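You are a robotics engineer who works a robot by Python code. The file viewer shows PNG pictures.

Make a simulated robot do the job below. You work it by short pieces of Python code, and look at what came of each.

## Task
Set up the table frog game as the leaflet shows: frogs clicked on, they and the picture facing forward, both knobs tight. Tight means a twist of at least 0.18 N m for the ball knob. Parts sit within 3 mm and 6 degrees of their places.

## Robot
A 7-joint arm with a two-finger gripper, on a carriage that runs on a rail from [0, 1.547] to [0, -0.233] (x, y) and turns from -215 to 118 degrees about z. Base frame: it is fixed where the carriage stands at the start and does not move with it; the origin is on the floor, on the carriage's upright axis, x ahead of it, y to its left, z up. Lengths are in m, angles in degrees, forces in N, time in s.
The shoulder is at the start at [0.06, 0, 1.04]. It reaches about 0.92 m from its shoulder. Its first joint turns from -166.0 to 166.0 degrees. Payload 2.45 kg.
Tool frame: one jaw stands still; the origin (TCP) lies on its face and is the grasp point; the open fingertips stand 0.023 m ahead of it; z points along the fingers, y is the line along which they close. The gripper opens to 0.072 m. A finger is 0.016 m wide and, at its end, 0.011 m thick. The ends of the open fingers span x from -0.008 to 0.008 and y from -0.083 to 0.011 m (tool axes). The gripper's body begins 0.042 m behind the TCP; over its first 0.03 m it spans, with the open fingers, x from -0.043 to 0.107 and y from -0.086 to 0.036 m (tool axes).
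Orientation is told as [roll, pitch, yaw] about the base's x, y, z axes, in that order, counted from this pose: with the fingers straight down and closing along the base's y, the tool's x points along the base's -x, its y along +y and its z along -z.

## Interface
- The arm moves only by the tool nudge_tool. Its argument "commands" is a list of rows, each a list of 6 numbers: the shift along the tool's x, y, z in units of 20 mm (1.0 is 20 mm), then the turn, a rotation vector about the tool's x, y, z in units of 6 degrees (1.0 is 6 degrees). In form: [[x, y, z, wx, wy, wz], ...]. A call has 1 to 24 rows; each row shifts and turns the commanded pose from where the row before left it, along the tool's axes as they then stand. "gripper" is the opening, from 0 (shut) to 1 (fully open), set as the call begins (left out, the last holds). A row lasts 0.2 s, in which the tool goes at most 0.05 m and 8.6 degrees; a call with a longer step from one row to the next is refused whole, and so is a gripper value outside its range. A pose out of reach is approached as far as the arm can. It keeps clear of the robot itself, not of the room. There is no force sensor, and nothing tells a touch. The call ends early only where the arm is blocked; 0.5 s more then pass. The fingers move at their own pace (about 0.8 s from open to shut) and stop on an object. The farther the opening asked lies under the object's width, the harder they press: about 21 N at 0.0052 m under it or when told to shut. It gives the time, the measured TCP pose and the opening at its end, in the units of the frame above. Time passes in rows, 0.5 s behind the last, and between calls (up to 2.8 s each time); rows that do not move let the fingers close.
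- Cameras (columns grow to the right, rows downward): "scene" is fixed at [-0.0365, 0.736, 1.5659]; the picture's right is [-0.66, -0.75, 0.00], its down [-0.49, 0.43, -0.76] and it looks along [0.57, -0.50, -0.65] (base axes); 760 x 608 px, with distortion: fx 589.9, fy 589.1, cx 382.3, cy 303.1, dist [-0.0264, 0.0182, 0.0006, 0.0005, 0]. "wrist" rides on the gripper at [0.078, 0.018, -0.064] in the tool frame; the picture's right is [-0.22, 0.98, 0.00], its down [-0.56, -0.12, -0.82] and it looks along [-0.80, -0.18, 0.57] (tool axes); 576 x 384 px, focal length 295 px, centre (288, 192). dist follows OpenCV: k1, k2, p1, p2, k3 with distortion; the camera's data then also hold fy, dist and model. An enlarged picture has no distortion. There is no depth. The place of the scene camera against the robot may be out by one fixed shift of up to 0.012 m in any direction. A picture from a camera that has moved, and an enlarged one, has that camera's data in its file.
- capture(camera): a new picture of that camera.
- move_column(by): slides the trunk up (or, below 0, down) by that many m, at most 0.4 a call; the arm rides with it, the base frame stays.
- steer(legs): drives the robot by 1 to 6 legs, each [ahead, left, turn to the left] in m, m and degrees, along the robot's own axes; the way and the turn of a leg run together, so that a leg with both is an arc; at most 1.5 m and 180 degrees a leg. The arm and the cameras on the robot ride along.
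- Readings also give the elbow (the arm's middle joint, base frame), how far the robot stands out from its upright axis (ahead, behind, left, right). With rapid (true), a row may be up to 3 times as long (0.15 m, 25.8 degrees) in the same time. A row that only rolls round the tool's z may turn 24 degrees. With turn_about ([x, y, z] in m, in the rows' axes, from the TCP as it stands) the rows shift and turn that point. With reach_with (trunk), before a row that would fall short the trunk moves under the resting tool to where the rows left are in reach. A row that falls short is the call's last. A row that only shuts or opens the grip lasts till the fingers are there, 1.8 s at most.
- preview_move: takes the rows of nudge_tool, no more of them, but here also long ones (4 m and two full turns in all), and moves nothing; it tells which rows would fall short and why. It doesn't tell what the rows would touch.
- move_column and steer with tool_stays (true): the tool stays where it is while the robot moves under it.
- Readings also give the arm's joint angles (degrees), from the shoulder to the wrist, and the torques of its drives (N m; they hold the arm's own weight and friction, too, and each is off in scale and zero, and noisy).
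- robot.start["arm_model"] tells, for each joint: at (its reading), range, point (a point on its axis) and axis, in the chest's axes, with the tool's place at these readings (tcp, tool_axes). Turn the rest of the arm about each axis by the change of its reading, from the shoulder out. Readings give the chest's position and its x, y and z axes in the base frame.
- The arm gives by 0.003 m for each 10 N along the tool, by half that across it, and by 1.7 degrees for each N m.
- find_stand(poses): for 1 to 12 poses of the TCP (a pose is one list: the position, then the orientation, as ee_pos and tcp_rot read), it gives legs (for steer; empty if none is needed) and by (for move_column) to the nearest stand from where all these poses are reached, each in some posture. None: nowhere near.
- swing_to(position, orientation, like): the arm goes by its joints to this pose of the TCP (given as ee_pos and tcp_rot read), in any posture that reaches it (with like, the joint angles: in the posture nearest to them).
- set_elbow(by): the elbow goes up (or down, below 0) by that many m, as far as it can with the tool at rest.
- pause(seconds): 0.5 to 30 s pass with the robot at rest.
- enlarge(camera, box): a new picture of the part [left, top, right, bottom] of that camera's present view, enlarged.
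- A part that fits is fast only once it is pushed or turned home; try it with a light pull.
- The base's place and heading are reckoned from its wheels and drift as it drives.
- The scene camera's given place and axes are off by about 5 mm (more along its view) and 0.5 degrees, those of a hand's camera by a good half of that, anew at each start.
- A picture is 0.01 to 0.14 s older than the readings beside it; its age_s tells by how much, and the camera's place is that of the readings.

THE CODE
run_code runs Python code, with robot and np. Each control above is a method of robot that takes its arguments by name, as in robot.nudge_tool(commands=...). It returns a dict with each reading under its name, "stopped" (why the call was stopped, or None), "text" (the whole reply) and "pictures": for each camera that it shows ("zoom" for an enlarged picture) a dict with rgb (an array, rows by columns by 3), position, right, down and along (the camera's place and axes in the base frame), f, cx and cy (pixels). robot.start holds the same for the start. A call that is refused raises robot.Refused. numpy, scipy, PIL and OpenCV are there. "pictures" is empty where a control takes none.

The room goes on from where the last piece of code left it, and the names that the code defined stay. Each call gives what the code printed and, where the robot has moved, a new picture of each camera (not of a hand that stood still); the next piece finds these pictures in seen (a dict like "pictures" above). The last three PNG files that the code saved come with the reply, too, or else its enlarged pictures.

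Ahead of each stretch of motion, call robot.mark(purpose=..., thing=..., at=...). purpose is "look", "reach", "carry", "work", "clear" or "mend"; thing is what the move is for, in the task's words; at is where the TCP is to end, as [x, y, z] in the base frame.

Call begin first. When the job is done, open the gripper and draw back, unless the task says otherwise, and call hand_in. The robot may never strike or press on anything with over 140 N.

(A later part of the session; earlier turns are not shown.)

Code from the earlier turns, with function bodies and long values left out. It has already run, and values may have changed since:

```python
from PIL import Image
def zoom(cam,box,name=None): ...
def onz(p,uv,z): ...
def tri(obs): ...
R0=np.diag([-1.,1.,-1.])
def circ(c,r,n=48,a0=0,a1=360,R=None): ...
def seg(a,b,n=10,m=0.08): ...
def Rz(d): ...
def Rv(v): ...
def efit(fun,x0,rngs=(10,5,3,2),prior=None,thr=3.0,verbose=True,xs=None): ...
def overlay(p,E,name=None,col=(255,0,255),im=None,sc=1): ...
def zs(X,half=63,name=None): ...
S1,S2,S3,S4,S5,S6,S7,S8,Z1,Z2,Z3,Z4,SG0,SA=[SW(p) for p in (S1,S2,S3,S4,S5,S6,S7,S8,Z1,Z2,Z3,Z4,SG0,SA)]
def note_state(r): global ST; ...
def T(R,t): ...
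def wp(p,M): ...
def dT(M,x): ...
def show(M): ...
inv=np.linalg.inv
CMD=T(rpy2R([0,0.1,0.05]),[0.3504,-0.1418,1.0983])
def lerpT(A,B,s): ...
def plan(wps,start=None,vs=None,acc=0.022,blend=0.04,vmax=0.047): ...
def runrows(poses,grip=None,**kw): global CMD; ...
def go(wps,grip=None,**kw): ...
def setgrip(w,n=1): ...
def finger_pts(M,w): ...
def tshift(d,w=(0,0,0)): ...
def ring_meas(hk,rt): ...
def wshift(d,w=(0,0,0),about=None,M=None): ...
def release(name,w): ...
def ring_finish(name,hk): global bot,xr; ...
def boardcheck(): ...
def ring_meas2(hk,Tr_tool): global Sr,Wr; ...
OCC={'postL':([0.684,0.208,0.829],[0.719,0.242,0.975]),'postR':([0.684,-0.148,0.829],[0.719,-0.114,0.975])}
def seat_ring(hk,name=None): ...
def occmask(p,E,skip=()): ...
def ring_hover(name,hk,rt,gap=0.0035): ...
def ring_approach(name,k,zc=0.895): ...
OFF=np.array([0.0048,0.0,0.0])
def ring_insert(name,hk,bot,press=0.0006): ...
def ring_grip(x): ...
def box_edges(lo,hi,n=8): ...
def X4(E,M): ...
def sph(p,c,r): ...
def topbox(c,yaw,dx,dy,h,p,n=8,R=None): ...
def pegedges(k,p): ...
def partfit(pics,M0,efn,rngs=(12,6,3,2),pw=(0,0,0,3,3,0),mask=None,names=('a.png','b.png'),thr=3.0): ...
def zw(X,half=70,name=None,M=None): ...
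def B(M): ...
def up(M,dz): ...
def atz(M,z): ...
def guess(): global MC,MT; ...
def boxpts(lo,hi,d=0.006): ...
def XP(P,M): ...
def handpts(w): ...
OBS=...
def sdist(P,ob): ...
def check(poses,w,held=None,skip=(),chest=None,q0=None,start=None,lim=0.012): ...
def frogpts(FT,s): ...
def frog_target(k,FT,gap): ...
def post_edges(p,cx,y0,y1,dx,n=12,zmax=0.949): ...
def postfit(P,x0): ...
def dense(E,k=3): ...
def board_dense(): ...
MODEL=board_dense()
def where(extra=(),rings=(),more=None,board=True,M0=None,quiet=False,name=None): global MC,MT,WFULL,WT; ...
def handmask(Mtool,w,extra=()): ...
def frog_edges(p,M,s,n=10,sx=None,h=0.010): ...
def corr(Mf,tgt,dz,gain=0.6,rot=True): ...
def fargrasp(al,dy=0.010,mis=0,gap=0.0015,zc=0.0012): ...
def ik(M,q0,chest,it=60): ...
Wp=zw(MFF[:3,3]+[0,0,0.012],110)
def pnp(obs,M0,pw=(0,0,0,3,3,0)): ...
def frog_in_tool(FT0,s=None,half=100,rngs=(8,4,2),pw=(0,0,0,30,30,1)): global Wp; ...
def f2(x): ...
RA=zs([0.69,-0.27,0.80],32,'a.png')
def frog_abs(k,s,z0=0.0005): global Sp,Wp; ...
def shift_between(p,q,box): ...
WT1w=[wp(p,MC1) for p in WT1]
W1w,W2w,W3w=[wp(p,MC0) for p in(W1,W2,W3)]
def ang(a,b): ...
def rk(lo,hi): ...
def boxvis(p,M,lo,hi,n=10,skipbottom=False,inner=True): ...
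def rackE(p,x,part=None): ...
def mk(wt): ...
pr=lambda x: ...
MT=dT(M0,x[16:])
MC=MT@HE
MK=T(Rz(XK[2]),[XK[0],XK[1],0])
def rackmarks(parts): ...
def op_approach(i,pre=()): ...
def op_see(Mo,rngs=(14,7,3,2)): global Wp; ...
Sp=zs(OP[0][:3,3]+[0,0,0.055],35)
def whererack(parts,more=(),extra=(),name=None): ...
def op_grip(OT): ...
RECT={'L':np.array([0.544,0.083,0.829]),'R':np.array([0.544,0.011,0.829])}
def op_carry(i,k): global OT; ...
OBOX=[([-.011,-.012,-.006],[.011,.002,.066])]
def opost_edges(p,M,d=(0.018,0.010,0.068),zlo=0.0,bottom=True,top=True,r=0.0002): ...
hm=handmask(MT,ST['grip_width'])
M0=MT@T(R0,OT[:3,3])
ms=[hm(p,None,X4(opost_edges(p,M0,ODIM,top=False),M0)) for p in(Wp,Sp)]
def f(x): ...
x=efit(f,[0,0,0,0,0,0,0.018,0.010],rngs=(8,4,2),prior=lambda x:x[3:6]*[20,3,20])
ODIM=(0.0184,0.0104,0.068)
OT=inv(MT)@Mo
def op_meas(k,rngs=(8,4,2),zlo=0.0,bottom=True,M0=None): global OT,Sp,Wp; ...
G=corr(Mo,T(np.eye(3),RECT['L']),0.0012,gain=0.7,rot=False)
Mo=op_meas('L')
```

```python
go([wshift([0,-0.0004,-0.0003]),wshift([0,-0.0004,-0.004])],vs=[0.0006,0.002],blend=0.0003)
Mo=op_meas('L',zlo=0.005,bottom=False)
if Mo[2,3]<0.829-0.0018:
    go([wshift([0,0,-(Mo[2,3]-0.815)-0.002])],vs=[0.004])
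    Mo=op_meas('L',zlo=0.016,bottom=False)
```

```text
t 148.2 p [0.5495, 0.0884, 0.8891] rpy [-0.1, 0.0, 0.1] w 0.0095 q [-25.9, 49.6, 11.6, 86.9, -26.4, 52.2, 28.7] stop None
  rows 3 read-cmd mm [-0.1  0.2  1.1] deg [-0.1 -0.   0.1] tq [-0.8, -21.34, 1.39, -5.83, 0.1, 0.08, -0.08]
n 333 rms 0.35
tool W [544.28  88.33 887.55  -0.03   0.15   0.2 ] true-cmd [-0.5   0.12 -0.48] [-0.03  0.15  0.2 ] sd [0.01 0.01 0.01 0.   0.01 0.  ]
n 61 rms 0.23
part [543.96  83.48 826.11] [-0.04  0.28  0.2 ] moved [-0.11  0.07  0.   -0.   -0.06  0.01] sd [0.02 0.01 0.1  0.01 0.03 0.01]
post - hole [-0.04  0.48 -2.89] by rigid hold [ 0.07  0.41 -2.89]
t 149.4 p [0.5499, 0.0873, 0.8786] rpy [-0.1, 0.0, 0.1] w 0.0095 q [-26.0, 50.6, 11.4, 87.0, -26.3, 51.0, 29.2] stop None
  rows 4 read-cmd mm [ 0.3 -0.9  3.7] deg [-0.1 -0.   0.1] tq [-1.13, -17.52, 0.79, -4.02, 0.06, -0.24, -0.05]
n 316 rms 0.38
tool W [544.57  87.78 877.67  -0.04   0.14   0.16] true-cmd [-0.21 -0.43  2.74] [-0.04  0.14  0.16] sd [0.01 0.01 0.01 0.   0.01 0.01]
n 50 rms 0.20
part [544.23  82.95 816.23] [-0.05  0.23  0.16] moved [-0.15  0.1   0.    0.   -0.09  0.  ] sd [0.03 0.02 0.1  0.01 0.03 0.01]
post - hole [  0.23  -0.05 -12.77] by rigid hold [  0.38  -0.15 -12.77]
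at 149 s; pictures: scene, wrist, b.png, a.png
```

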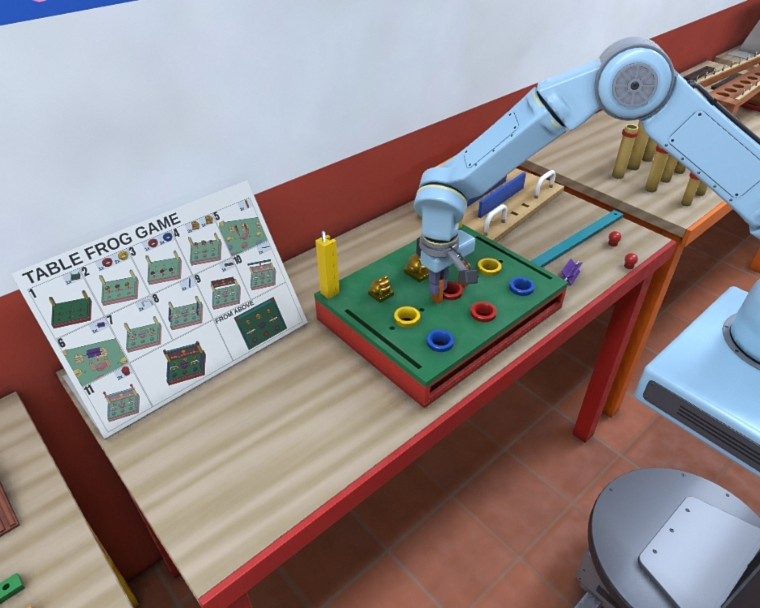

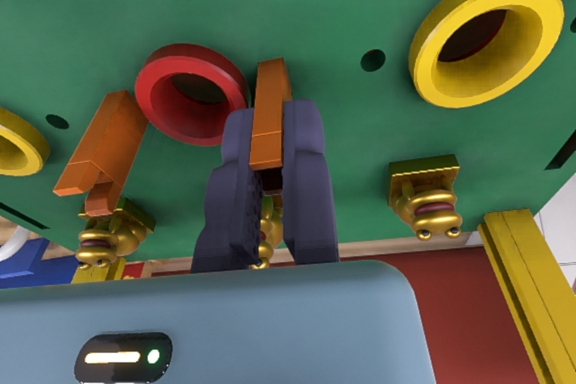

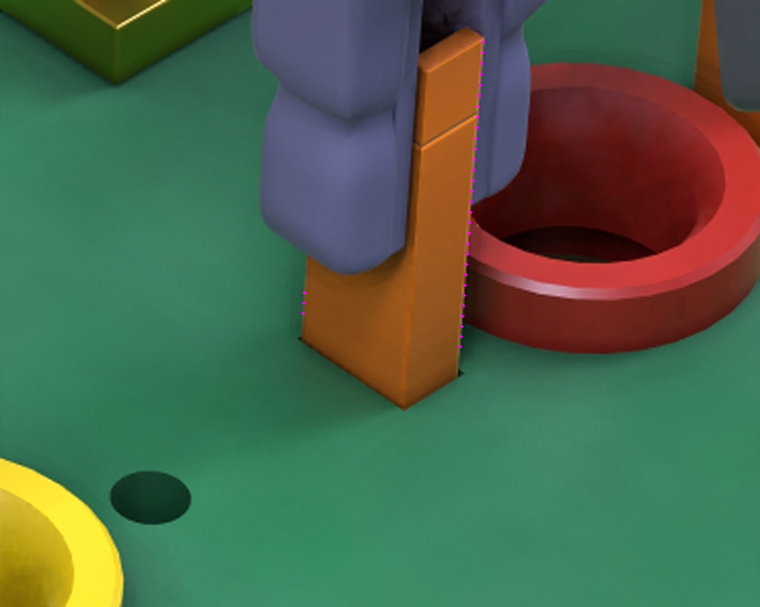

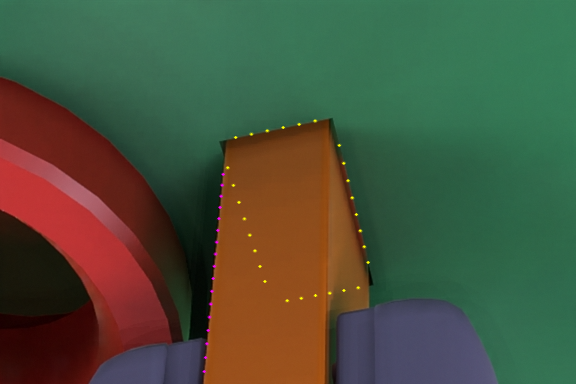

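```python
release('spinner post',0.022)
MODEL.pop('rL');OBS['oL']=(np.eye(4),RECT['L']+[-.009,-.005,0],RECT['L']+[.009,.005,.055]);OCC['oL']=(RECT['L']+[-.01,-.006,0],RECT['L']+[.01,.006,.056])
Wq=WT1w[1];hf=lambda u:(u[0]/2,u[1]/2)
for n,a,b in[('axle far',(207,357),(38,357)),('back up far',(164,338),(120,408)),('back up near',(103,422),(329,297)),('front up far',(236,362),(42,310)),('front up near',(177,452),(255,187)),('front low far',(222,420),(60,244)),('front low near',(163,508),(267,124))]:
    print(n,tri([(S1,a),(Wq,hf(b))]))
print('axle near',tri([(W1w,(473,8)),(Wq,hf((353,183)))]))
p=zoom('scene',[58,335,118,383],'a.png')
```

```text
t 150.1 p [0.55, 0.0876, 0.8747] rpy [-0.1, 0.0, 0.1] w 0.0214 q [-26.1, 50.9, 11.3, 87.1, -26.2, 50.4, 29.5] stop None
  rows 1 read-cmd mm [ 0.4 -0.6 -0.2] deg [-0.1 -0.   0.1] tq [-0.51, -22.0, 1.54, -5.48, 0.12, 0.05, -0.05]
axle far (array([ 0.4717, -0.298 ,  0.7744]), [0.0002, 0.0002])
back up far (array([ 0.4803, -0.2794,  0.7874]), [0.0001, 0.0001])
back up near (array([ 0.466 , -0.2236,  0.7866]), [0.0001, 0.0001])
front up far (array([ 0.455 , -0.2863,  0.7872]), [0.0002, 0.0002])
front up near (array([ 0.4411, -0.2316,  0.784 ]), [0.0, 0.0])
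front low far (array([ 0.4539, -0.2858,  0.7623]), [0.0004, 0.0004])
front low near (array([ 0.4402, -0.231 ,  0.7601]), [0.0003, 0.0003])
axle near (array([ 0.4488, -0.2131,  0.7761]), [0.0003, 0.0003])
at 150 s; pictures: scene, wrist, a.png
```

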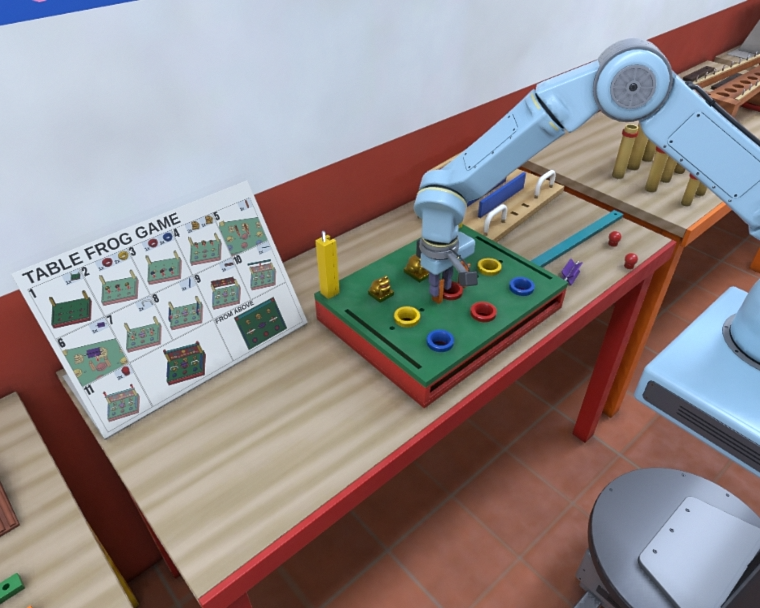

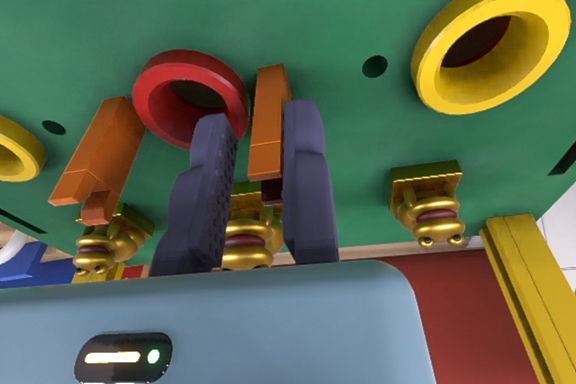

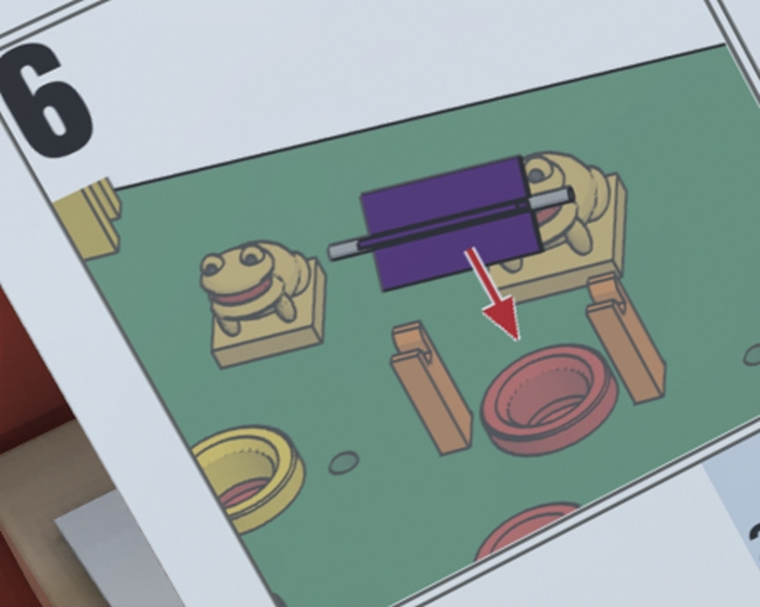

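```python
MSP=T(Rz(14.4),[0.4605,-0.2555,0.774])   # y along the axle
def spin_edges(p,M,d=(0.019,0.003,0.057),ax=True,ra=0.0025):
    r,t_,L=d;c=XP(p['position'][None],inv(M))[0];E=[];pts=[]
    for a in(45,135,225,315):
        u=np.array([np.cos(np.radians(a)),np.sin(np.radians(a))]);n=np.array([-u[1],u[0]])
        for s in(1,-1): pts.append(u*r+n*s*t_/2)
    pts=np.array(pts);v=pts-c[[0,2]];an=np.arctan2(v[:,0]*(-c[2])-v[:,1]*(-c[0]),v@(-c[[0,2]]))
    for k in(an.argmin(),an.argmax()): E.append(seg([pts[k,0],-L/2,pts[k,1]],[pts[k,0],L/2,pts[k,1]],24,0.04))
    s=1 if c[1]>0 else -1
    for a in(45,135):
        u=np.array([np.cos(np.radians(a)),0,np.sin(np.radians(a))]);n=np.array([-u[2],0,u[0]])*np.sign(np.array([-u[2],0,u[0]])@c)*t_/2
        if n[2]>0 or True: E.append(seg(u*0.008+n+[0,-s*L/2,0],u*r+n+[0,-s*L/2,0],5,0.15))
    if ax:
        n=np.cross([0,1,0],c);n/=np.linalg.norm(n)
        for k in(1,-1):
            for e in(1,-1): E.append(seg(n*ra*k+[0,e*0.034,0],n*ra*k+[0,e*0.043,0],6,0))
    return np.vstack(E)
def f(x): return [(p,X4(spin_edges(p,MSP,x[6:9],ax=False),dT(MSP,x))) for p in(S1,Wq,W1w)]
x=efit(f,[0,0,0,0,0,0,0.019,0.003,0.057],rngs=(10,5,3,2),prior=lambda x:np.r_[x[3:5]*10,(x[7]-0.003)*3000]);print(x,efit.sd);MSP=dT(MSP,x);SD=x[6:9];print(MSP)
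overlay(Wq,f(x)[1][1],'a.png',sc=2)
hw=(SD[0]+SD[1]/2)/np.sqrt(2);print('half width',hw)
yaw=np.degrees(np.arctan2(MSP[1,0],MSP[0,0]));Ms=T(Rz(yaw),MSP[:3,3])
GS=B(Ms@T(Rz(90)@R0,[-hw-0.0045,0,0.760+0.0012+0.023-MSP[2,3]]));print(show(GS))
OBS['spinner']=(Ms,[-hw,-.029,-.014],[hw,.029,.0145])
G1=up(GS,0.013)
ps=plan([wshift([0,0.003,0.003]),wshift([0,0.003,0.052]),atz(G1,0.885),up(G1,0.02),G1],blend=[0.002,0.015,0.03,0.005],vs=[None]*4+[0.015])
d=check(ps[1:],0.04,start=ps[0],lim=0.02)
```

```text
n 31 rms 0.15
[-0.2333  0.9275 -0.0007 -0.0003  0.0011 -0.2423  0.0185  0.003   1.9697] [0.5979 2.379  0.0005 0.03   0.03   0.459  0.003  0.0001 4.906 ]
[[ 0.9696 -0.2446  0.      0.2272]
 [ 0.2446  0.9696  0.      0.672 ]
 [-0.      0.      1.      0.7733]
 [ 0.      0.      0.      1.    ]]
half width 0.014117820419318614
[213.96 667.45 784.2    0.     0.   104.16]
20 rows; ik err 0.1568 q end [-81.  90.  27.   6. -46.  84. -49.] min q4 6 min|q6| 54 q7 range -49.0 28.0
  close: [(('fix', 'oL'), np.float64(3.2), 0), (('fix', 'spinner'), np.float64(4.5), 18), (('mov', 'spinner'), np.float64(7.3), 19), (('mov', 'oL'), np.float64(16.7), 2), (('mov', 'oR'), np.float64(17.1), 0)]
at 150 s; pictures: a.png
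```

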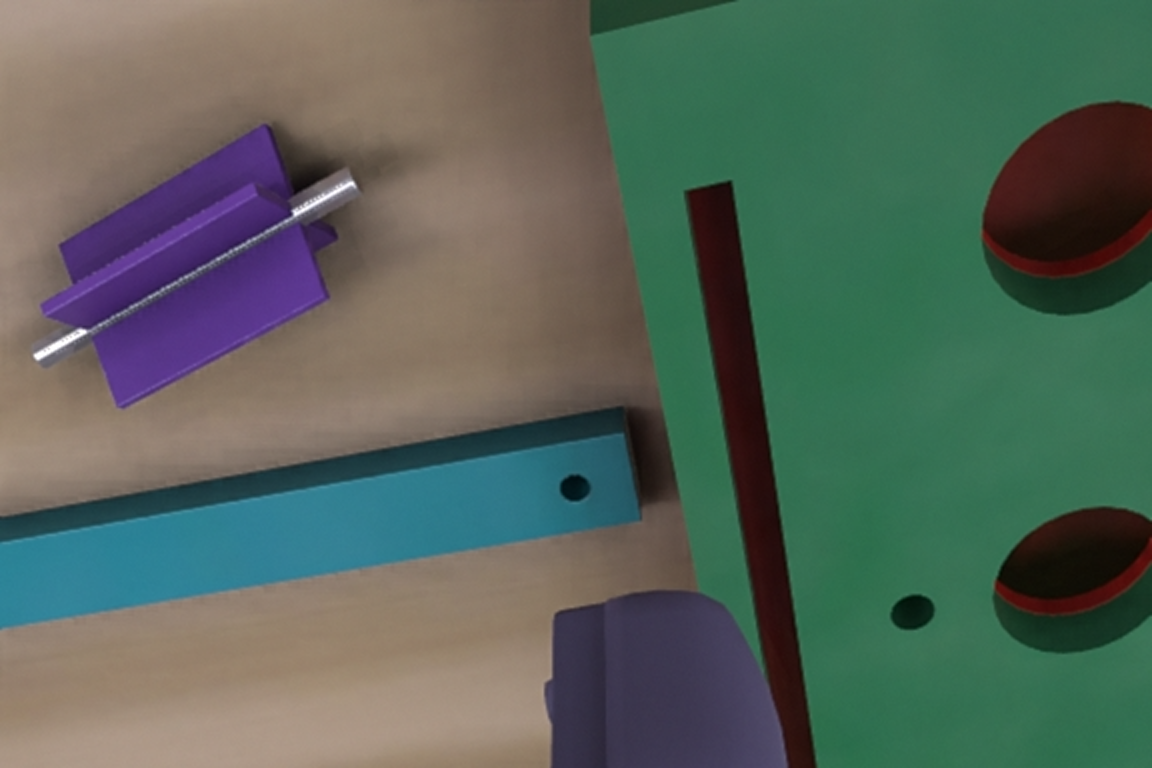

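```python
MSP=T(Rz(14.2),[0.4606,-0.2552,0.774]);SD=np.array([0.0185,0.003,0.057])
def f(x): return [(p,X4(spin_edges(p,MSP,SD,ax=False),dT(MSP,x))) for p in(S1,Wq,W1w)]
x=efit(f,np.zeros(6),rngs=(6,3,2),prior=lambda x:np.r_[x[:3]*1000,x[3:5]*10]);print(x);MSP=dT(MSP,x)
overlay(Wq,f(np.zeros(6))[1][1],'c.png',sc=2)
hw=0.0141
yaw=np.degrees(np.arctan2(MSP[1,0],MSP[0,0]));Ms=T(Rz(yaw),MSP[:3,3])
GS=B(Ms@T(Rz(90)@R0,[-hw-0.0045,0,0.760+0.0012+0.023-MSP[2,3]]));print(show(GS))
OBS['spinner']=(Ms,[-hw,-.029,-.014],[hw,.029,.0145])
G1=up(GS,0.013)
b=lerpT(wshift([0,0.003,0.052]),atz(G1,0.9),0.0)
ps=plan([wshift([0,0.003,0.003]),b,atz(G1,0.905),up(G1,0.02),G1],blend=[0.002,0.015,0.04,0.005],vs=[None]*4+[0.015])
d=check(ps[1:],0.04,start=ps[0],lim=0.02)
if d>0.002 and np.linalg.norm(GS[:2,3]-[0.447,-0.26])<0.005:
    robot.mark(purpose='reach',thing='spinner',at=list(GS[:3,3]))
    runrows(ps[:2]) if False else None
    runrows(ps,0.04)
    guess();Wp=zw(MSP[:3,3],100)
    M=partfit([Wp],MSP,lambda p,M:spin_edges(p,M,SD),rngs=(14,7,3,2),pw=(300,300,500,30,30,3),mask=handmask(MT,ST['grip_width']))
    print(inv(MT)@M)
```

```text
n 165 rms 0.43
[-0.0001 -0.0001 -0.0004 -0.0071  0.085   0.6033]
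[ 447.34 -260.03  784.2     0.      0.    104.8 ]
19 rows; ik err 0.0000 q end [  9.  46.   5. 129. -35.   8. -79.] min q4 86 min|q6| 8 q7 range -89.0 28.0
  close: [(('fix', 'oL'), np.float64(3.2), 0), (('fix', 'spinner'), np.float64(4.5), 17), (('mov', 'spinner'), np.float64(7.3), 18), (('fix', 'table'), np.float64(14.2), 18), (('mov', 'table'), np.float64(14.2), 18), (('mov', 'oR'), np.float64(17.0), 0), (('fix', 'oR'), np.float64(17.2), 4)]
t 154.4 p [0.4489, -0.2618, 0.7976] rpy [0.1, 0.3, 104.8] w 0.0395 q [17.0, 46.8, 15.5, 128.3, -66.8, 15.1, -52.2] stop None
  rows 20 read-cmd mm [ 1.6 -1.8  0.4] deg [-0.32  0.02 -0.  ] tq [-1.06, -17.74, 1.6, -1.74, 0.06, -0.15, -0.06]
n 44 rms 0.54
part [ 460.35 -253.61  773.38] [ 0.01  0.08 15.21] moved [-0.17  1.67 -0.27 -0.   -0.    0.4 ] sd [0.03 0.17 0.09 0.02 0.02 0.08]
[[-0.0071 -1.      0.0054 -0.0024]
 [-1.      0.0071  0.0003 -0.0186]
 [-0.0003 -0.0054 -1.      0.0239]
 [ 0.      0.      0.      1.    ]]
at 154 s; pictures: scene, wrist, c.png, a.png
```

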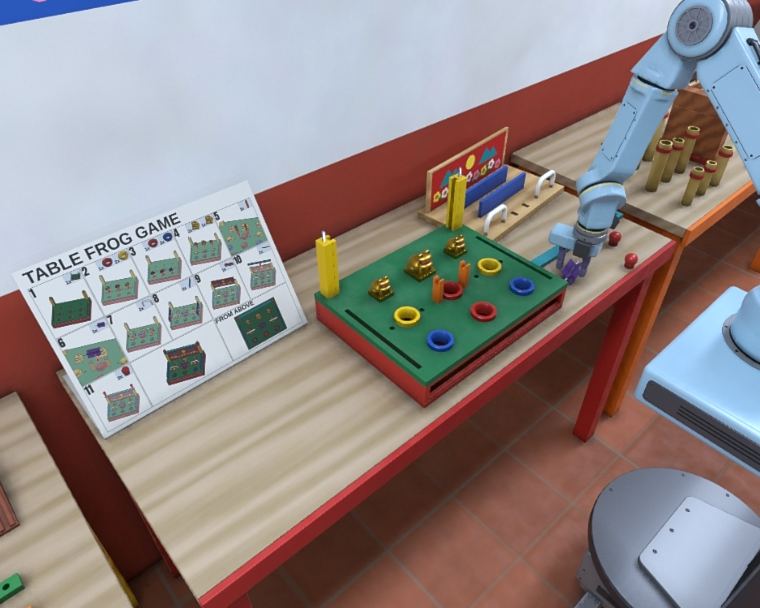

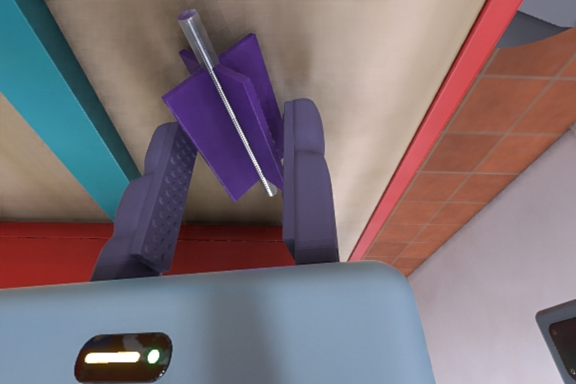

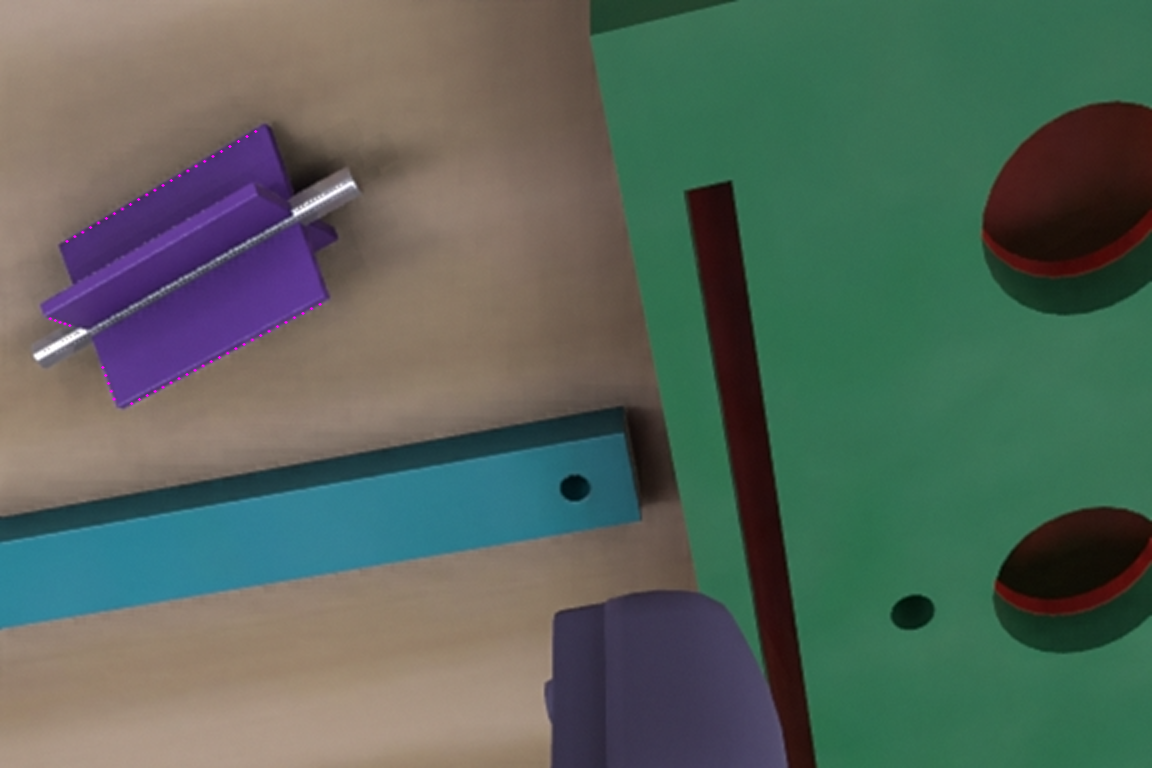

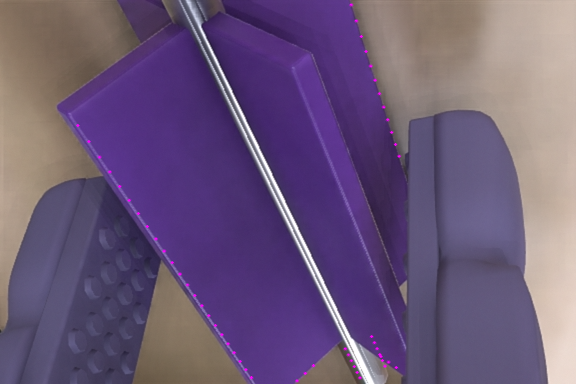

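```python
go([tshift([-0.001,-0.003,0.007]),tshift([-0.001,-0.003,0.0135])],vs=[0.005,0.004],blend=0.003)
setgrip(0.0245)
guess();ST0=T(Rz(90)@R0,[0,0,0]);ST0=inv(ST0);ST0[:3,3]=[-0.001,-0.0138,0.0104]
def spin_see(ST0):
    global Wp
    Wp=wp(zoom('wrist',[130,0,400,230]),MC)
    M=partfit([Wp],MT@ST0,lambda p,M:spin_edges(p,M,SD),rngs=(10,6,3,2),pw=(300,300,500,3,3,3),mask=handmask(MT,ST['grip_width']))
    print(inv(MT)@M);return inv(MT)@M
SPT=spin_see(ST0)
Sp=zs(MSP[:3,3]+[0,0,0.01],30);overlay(Sp,np.vstack([finger_pts(MT,ST['grip_width']),X4(spin_edges(Sp,MT@SPT,SD),MT@SPT)]),'b.png')
```

```text
t 155.5 p [0.4501, -0.2579, 0.7842] rpy [0.1, 0.3, 104.8] w 0.0395 q [14.3, 48.5, 12.7, 127.5, -67.9, 12.6, -49.2] stop None
  rows 4 read-cmd mm [0.1 0.4 0.5] deg [-0.32  0.02 -0.  ] tq [-1.0, -17.4, 1.35, -2.02, 0.03, -0.15, -0.06]
t 156.6 p [0.45, -0.2578, 0.7843] rpy [0.1, 0.3, 104.8] w 0.0279 q [14.3, 48.5, 12.8, 127.5, -67.9, 12.6, -49.3] stop None
  rows 1 read-cmd mm [0.  0.5 0.6] deg [-0.32  0.02 -0.  ] tq [-0.55, -17.36, 1.57, -1.85, 0.13, 0.01, -0.14]
n 54 rms 0.43
part [ 458.83 -257.13  774.69] [-0.64  0.17 15.28] moved [ 0.56 -3.43  1.24 -0.35 -0.02  0.48] sd [0.03 0.24 0.11 0.12 0.14 0.07]
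[[-0.0083 -0.9999 -0.006   0.0025]
 [-1.      0.0083 -0.0011 -0.0135]
 [ 0.0011  0.006  -1.      0.0092]
 [ 0.      0.      0.      1.    ]]
at 157 s; pictures: scene, wrist, a.png, b.png
```

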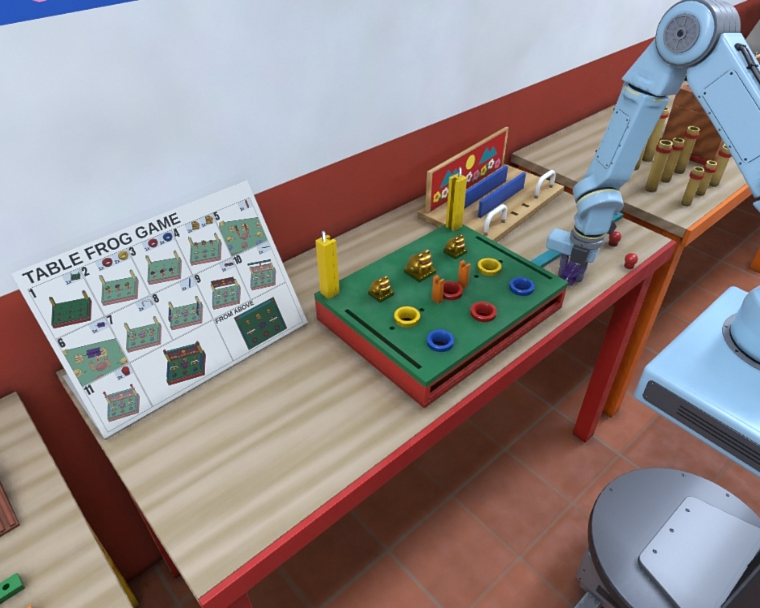

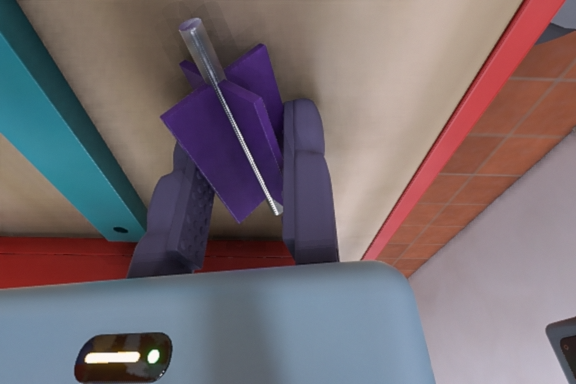

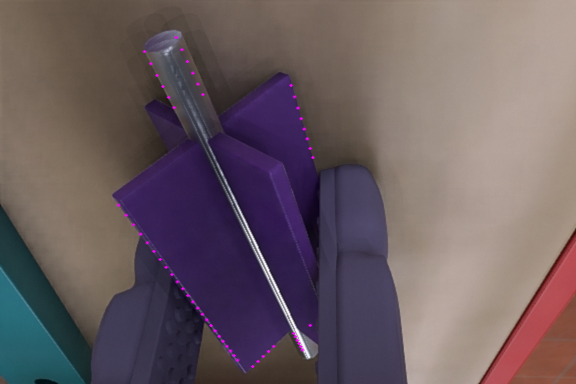

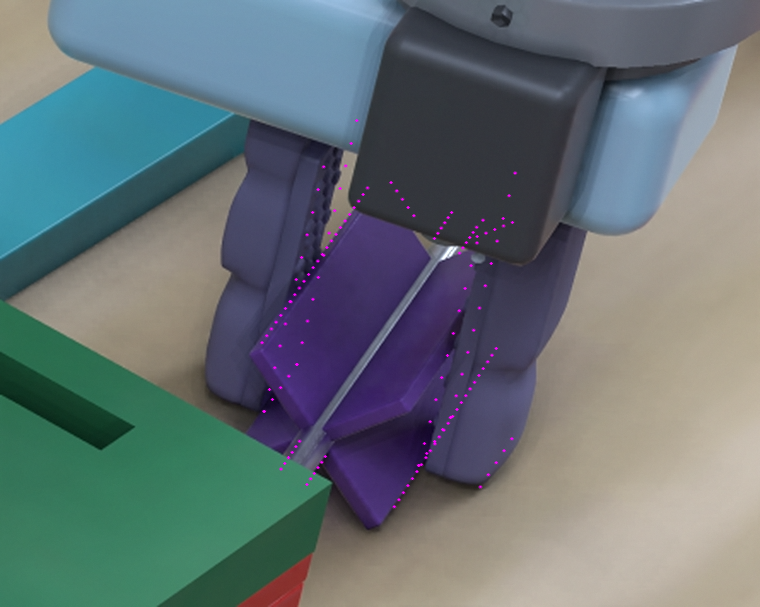

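```python
Sq=zs([0.544,0.047,0.86],32)
OPB={}
for k in'LR':
    M0=T(np.eye(3),RECT[k]+[0,0,-0.0135])
    E=opost_edges(Sq,M0,ODIM,zlo=0.026,bottom=False)
    def f(x):
        R=Rv([x[0],x[1],0]);c=RECT[k]+[0,0,-0.006];M=T(R,c+R@[0,0,-0.0075+x[2]]);return [(Sq,X4(E,M))]
    x=efit(f,[0,0,0],rngs=(10,5,3,2),prior=lambda x:x[:2]*1.0);print(k,x);OPB[k]=f(x)[0][1]
overlay(Sq,np.vstack(list(OPB.values())),'c.png')
OBS.pop('spinner')
SPT=inv(T(Rz(90)@R0,[0,0,0]));SPT[:3,3]=[0.001,-0.0137,0.010]
SPH=np.array([0.544,0.047,0.8742])
G=B(T(np.eye(3),SPH+[0,0,0.017])@inv(SPT));print(show(G))
held=XP(np.vstack([boxpts([-.014,-.0285,-.014],[.014,.0285,.014]),boxpts([-.003,-.044,-.003],[.003,.044,.003])]),SPT)
ps=plan([up(CMD,0.01),atz(CMD,0.92),atz(G,0.93),G],blend=[0.002,0.04,0.02],vs=[0.008,None,None,0.012])
d=check(ps,0.028,held,skip=('table',),lim=0.02)
if d>0.002:
    robot.mark(purpose='carry',thing='spinner',at=list(up(G,-0.017)[:3,3]))
    runrows(ps)
    SBOX=[([-.046,-.030,-.006],[.046,.002,.026])]
    where(SBOX)
    Wp=wp(zoom('wrist',[110,0,400,240],'a.png'),MC);Sp=zs(SPH+[0,0,0.012],30,'b.png')
```

```text
n 66 rms 0.20
L [-0.2521 -0.0865 -0.0002]
n 66 rms 0.43
R [ 0.2258 -0.365  -0.0007]
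[535.1  48.  901.2   0.    0.   90. ]
15 rows; ik err 0.0000 q end [-24.  45.  10.  95. -23.  48. -64.] min q4 95 min|q6| 13 q7 range -92.0 -51.0
  close: [(('held', 'oR'), np.float64(2.5), 14), (('held', 'oL'), np.float64(2.5), 14)]
t 160.0 p [0.5344, 0.049, 0.9003] rpy [0.1, -0.1, 90.3] w 0.0279 q [-9.2, 49.0, 32.9, 95.2, -48.8, 54.0, -46.9] stop None
  rows 15 read-cmd mm [-0.7  1.  -0.9] deg [0.1 0.1 0.3] tq [-0.8, -20.46, 4.01, -5.43, 0.02, -0.14, -0.06]
n 250 rms 0.40
tool W [529.48  48.91 898.45   0.04   0.04  90.39] true-cmd [-0.82  0.91 -2.75] [-0.04  0.04  0.39] sd [0.03 0.02 0.03 0.01 0.01 0.01]
at 160 s; pictures: scene, wrist, c.png, a.png, b.png
```

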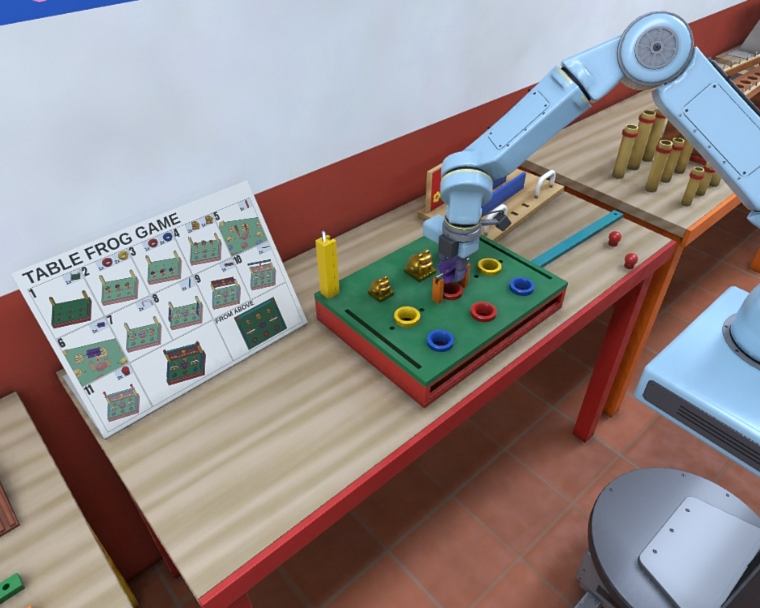

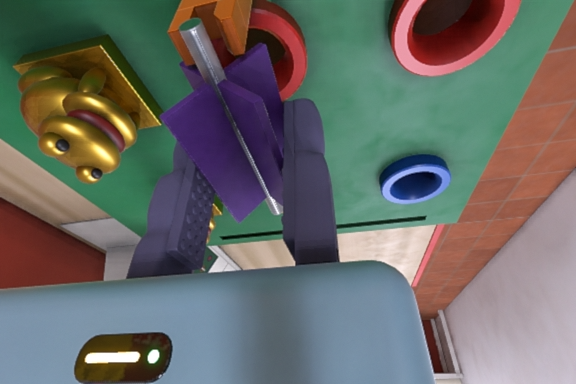

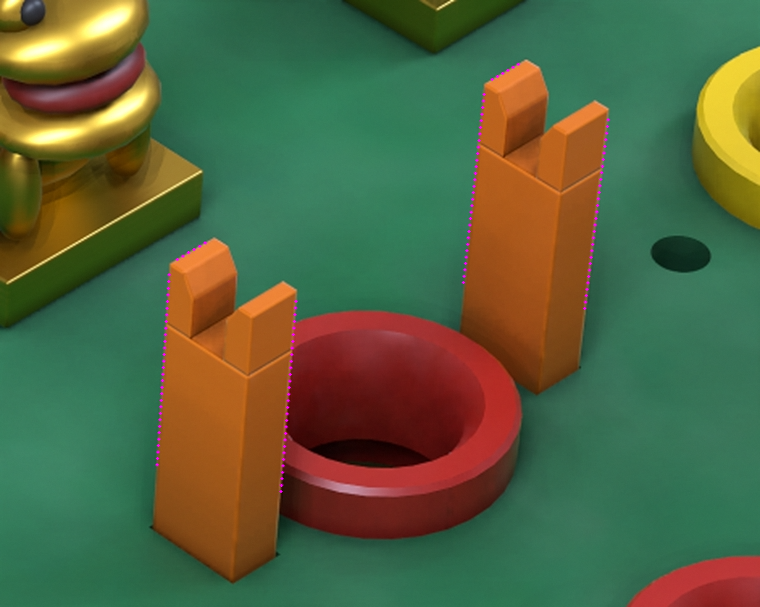

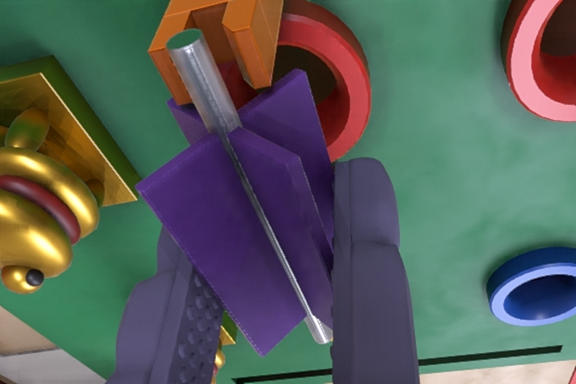

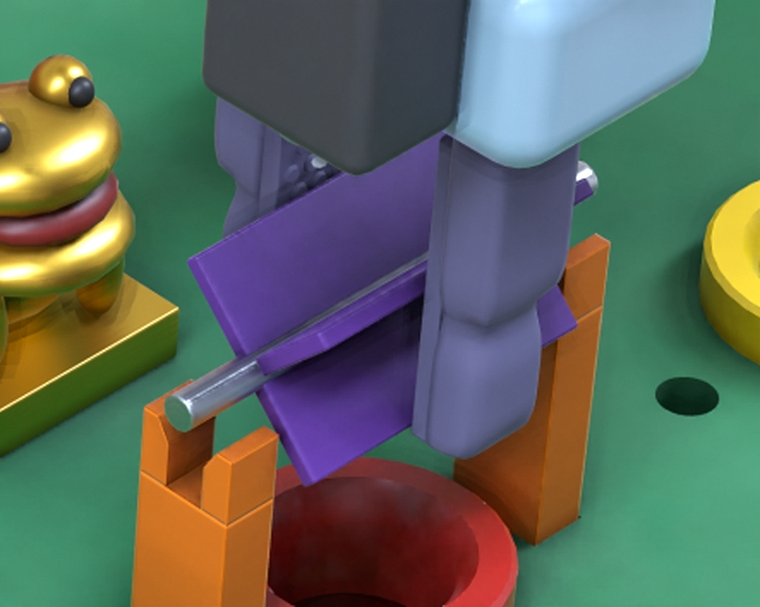

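```python
for n,a,b in[('axle +y',(179,413),(323,338)),('axle -y',(590,178),(186,40)),('blade back up +y',(192,261),(262,355)),('front low -y',(576,326),(304,71))]:
    X,e=tri([(Sp,a),(Wp,b)]);print(n,((X-SPH)*1000).round(2),e)
print('notch floor L',(onz(Sq,(206,342),0.8712)-SPH)*1000,' prongs',[((onz(Sq,u,0.8712)-SPH)*1000).round(1) for u in[(167,324),(192,338),(223,362),(247,377),(291,351)]])
print('R prong tops',tri([(Sp,(598,235)),(Wp,(223,22))]))
```

```text
axle +y [-0.71 44.35 15.63] [0.0002, 0.0002]
axle -y [ -1.58 -43.86  15.51] [0.0003, 0.0003]
blade back up +y [12.11 29.22 28.31] [0.0001, 0.0001]
front low -y [-14.59 -28.48   2.14] [0.0, 0.0]
notch floor L [ 1.6877 39.5707 -3.    ]  prongs [array([ 9. , 40.9, -3. ]), array([ 3.9, 40.5, -3. ]), array([-3.6, 41.2, -3. ]), array([-8.8, 41.1, -3. ]), array([-8.9, 31.2, -3. ])]
R prong tops (array([0.5384, 0.0049, 0.8821]), [0.0004, 0.0004])
at 160 s; pictures: none, as the robot has not moved
```

```python
Msp=T(Rz(-0.5),SPH+[-0.0012,0.0003,0.0154]);SPT=inv(MT)@Msp
G=wshift([0.0009,-0.0001,-0.0157],[0,0,0.2],about=Msp[:3,3]+OFF)
robot.mark(purpose='work',thing='spinner',at=list(G[:3,3]))
go([up(G,0.011),G],vs=[0.003,0.004],blend=0.002)
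where(SBOX);print(((MT@SPT)[:3,3]-SPH)*1000)
Wp=wp(zoom('wrist',[110,0,400,240],'a.png'),MC);Sp=zs(SPH+[0,0,0.005],30,'b.png')
```

```text
t 161.3 p [0.5359, 0.0476, 0.8841] rpy [0.2, -0.1, 90.3] w 0.0279 q [-9.6, 50.4, 32.2, 95.3, -49.2, 52.3, -45.8] stop None
  rows 5 read-cmd mm [-0.1 -0.3 -1.4] deg [0.1 0.2 0.1] tq [-1.12, -20.76, 3.99, -5.11, 0.0, -0.15, -0.06]
n 279 rms 0.37
tool W [530.27  48.47 884.19   0.1    0.08  90.44] true-cmd [-0.93  0.61 -1.31] [-0.08  0.1   0.24] sd [0.02 0.02 0.03 0.01 0.01 0.01]
[-0.425  -0.1416  1.1265]
at 161 s; pictures: scene, wrist, a.png, b.png
```

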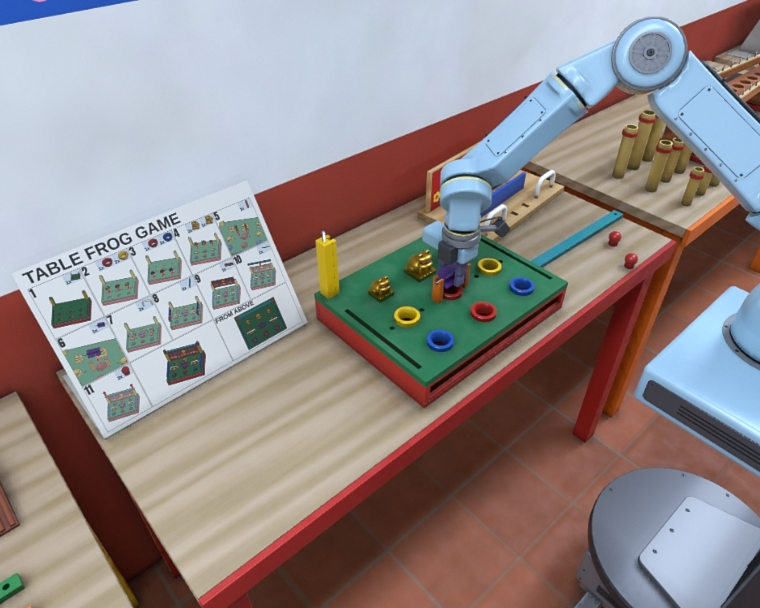

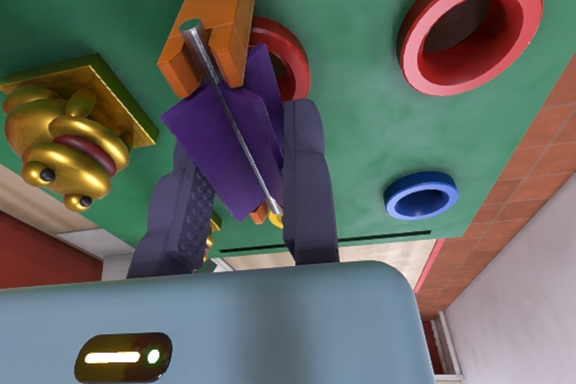

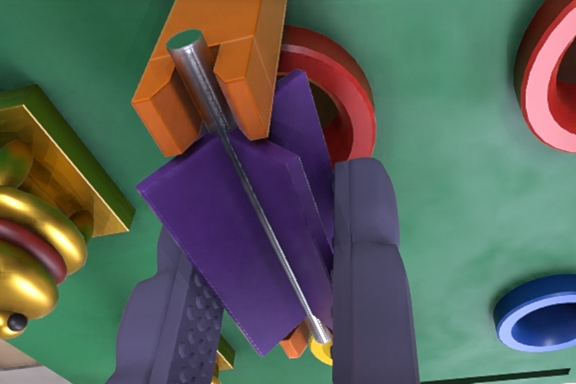

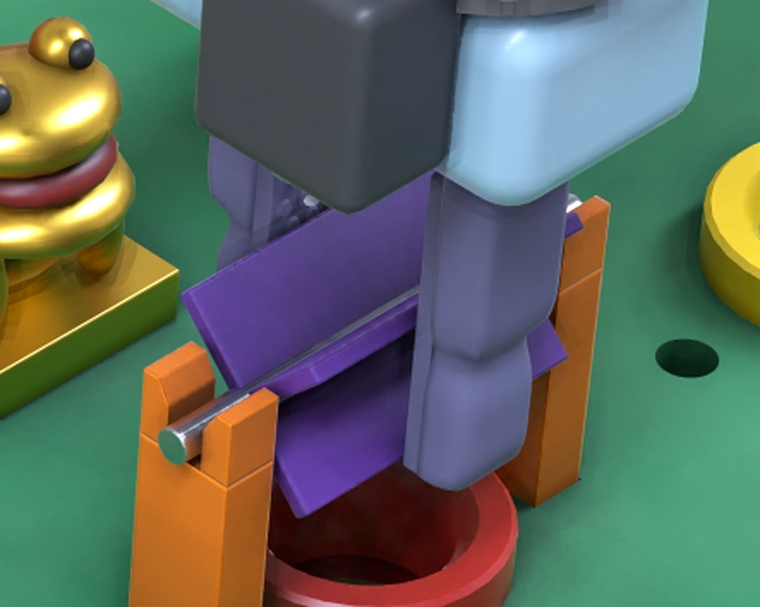

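```python
release('spinner',0.040)
OBS['spinner']=(T(np.eye(3),SPH),[-.0145,-.029,-.0145],[.0145,.029,.0145]);OCC['spinner']=(SPH-[.019,.045,.019],SPH+[.019,.045,.019])
def hoop_edges(p,M,d,zlo=0.0,pins=True,bottom=False):
    """origin at pin bottoms' middle; legs along y"""
    H,rb,rt,rp,hp=d;a=0.038;c=XP(p['position'][None],inv(M))[0];C=[];
    for s in(1,-1):
        for z in np.linspace(hp+0.002,H-rb,10): C.append([0,s*a,z,0,0,1,rt])
        for t_ in np.radians(np.linspace(5,85,12)): C.append([0,s*(a-rb+rb*np.cos(t_)),H-rb+rb*np.sin(t_),0,-s*np.sin(t_),np.cos(t_),rt])
        if pins:
            for z in np.linspace(zlo+0.0015,hp-0.004,6): C.append([0,s*a,z,0,0,1,rp])
    for y in np.linspace(-(a-rb),a-rb,14): C.append([0,y,H,0,1,0,rt])
    C=np.array(C);v=c-C[:,:3];vp=v-(v*C[:,3:6]).sum(1)[:,None]*C[:,3:6];D=np.linalg.norm(vp,axis=1)[:,None];e=vp/D;n=np.cross(C[:,3:6],e);k=C[:,6:7]/D
    E=[np.hstack([C[:,:3]+C[:,6:7]*(s*n*np.sqrt(1-k*k)+e*k),C[:,3:6]]) for s in(1,-1)]
    for s in(1,-1):
        d_=c-[0,s*a,0];az_=np.degrees(np.arctan2(d_[1],d_[0]))
        E.append(circ([0,s*a,hp],rt,7,az_-55,az_+55))
        if bottom: E.append(circ([0,s*a,0],rp,7,az_-55,az_+55))
    return np.vstack(E)
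MH=[MK@T(np.eye(3),[0,y,0.7675]) for y in(0.116,-0.116)]
HD0=np.array([0.060,0.016,0.0058,0.0043,0.0185])
def f(x): return [(p,X4(hoop_edges(p,MH[0],x[6:11],zlo=0.012),dT(MH[0],x))) for p in(RA,WT1w[4],W2w)]
x=efit(f,np.r_[np.zeros(6),HD0],rngs=(14,8,4,2),prior=lambda x:np.r_[x[:2]*500,x[2]*1e5,x[3:6]*3,(x[6:]-HD0)*100]);print(x,efit.sd)
HD=x[6:11];MH[0]=dT(MH[0],x)
overlay(RA,f(x)[0][1],'a.png');overlay(W2w,f(x)[2][1],'b.png',sc=2)
Sp=zs(SPH+[0,0,0.005],30,'c.png')
```

```text
t 162.0 p [0.5358, 0.0476, 0.8841] rpy [-0.2, 0.1, 90.2] w 0.0401 q [-9.8, 50.3, 31.9, 95.4, -49.3, 52.2, -45.6] stop None
  rows 1 read-cmd mm [-0.2 -0.3 -1.4] deg [-0.1 -0.2  0. ] tq [-0.81, -20.73, 3.85, -5.15, -0.01, -0.09, -0.06]
n 379 rms 0.35
[-0.0005 -0.0003  0.     -0.0181 -0.0438 -0.0536  0.0597  0.02    0.006   0.0045  0.0202] [0.     0.     0.     0.0343 0.0426 0.0176 0.     0.0001 0.     0.     0.    ]
at 162 s; pictures: scene, wrist, a.png, b.png, c.png
```

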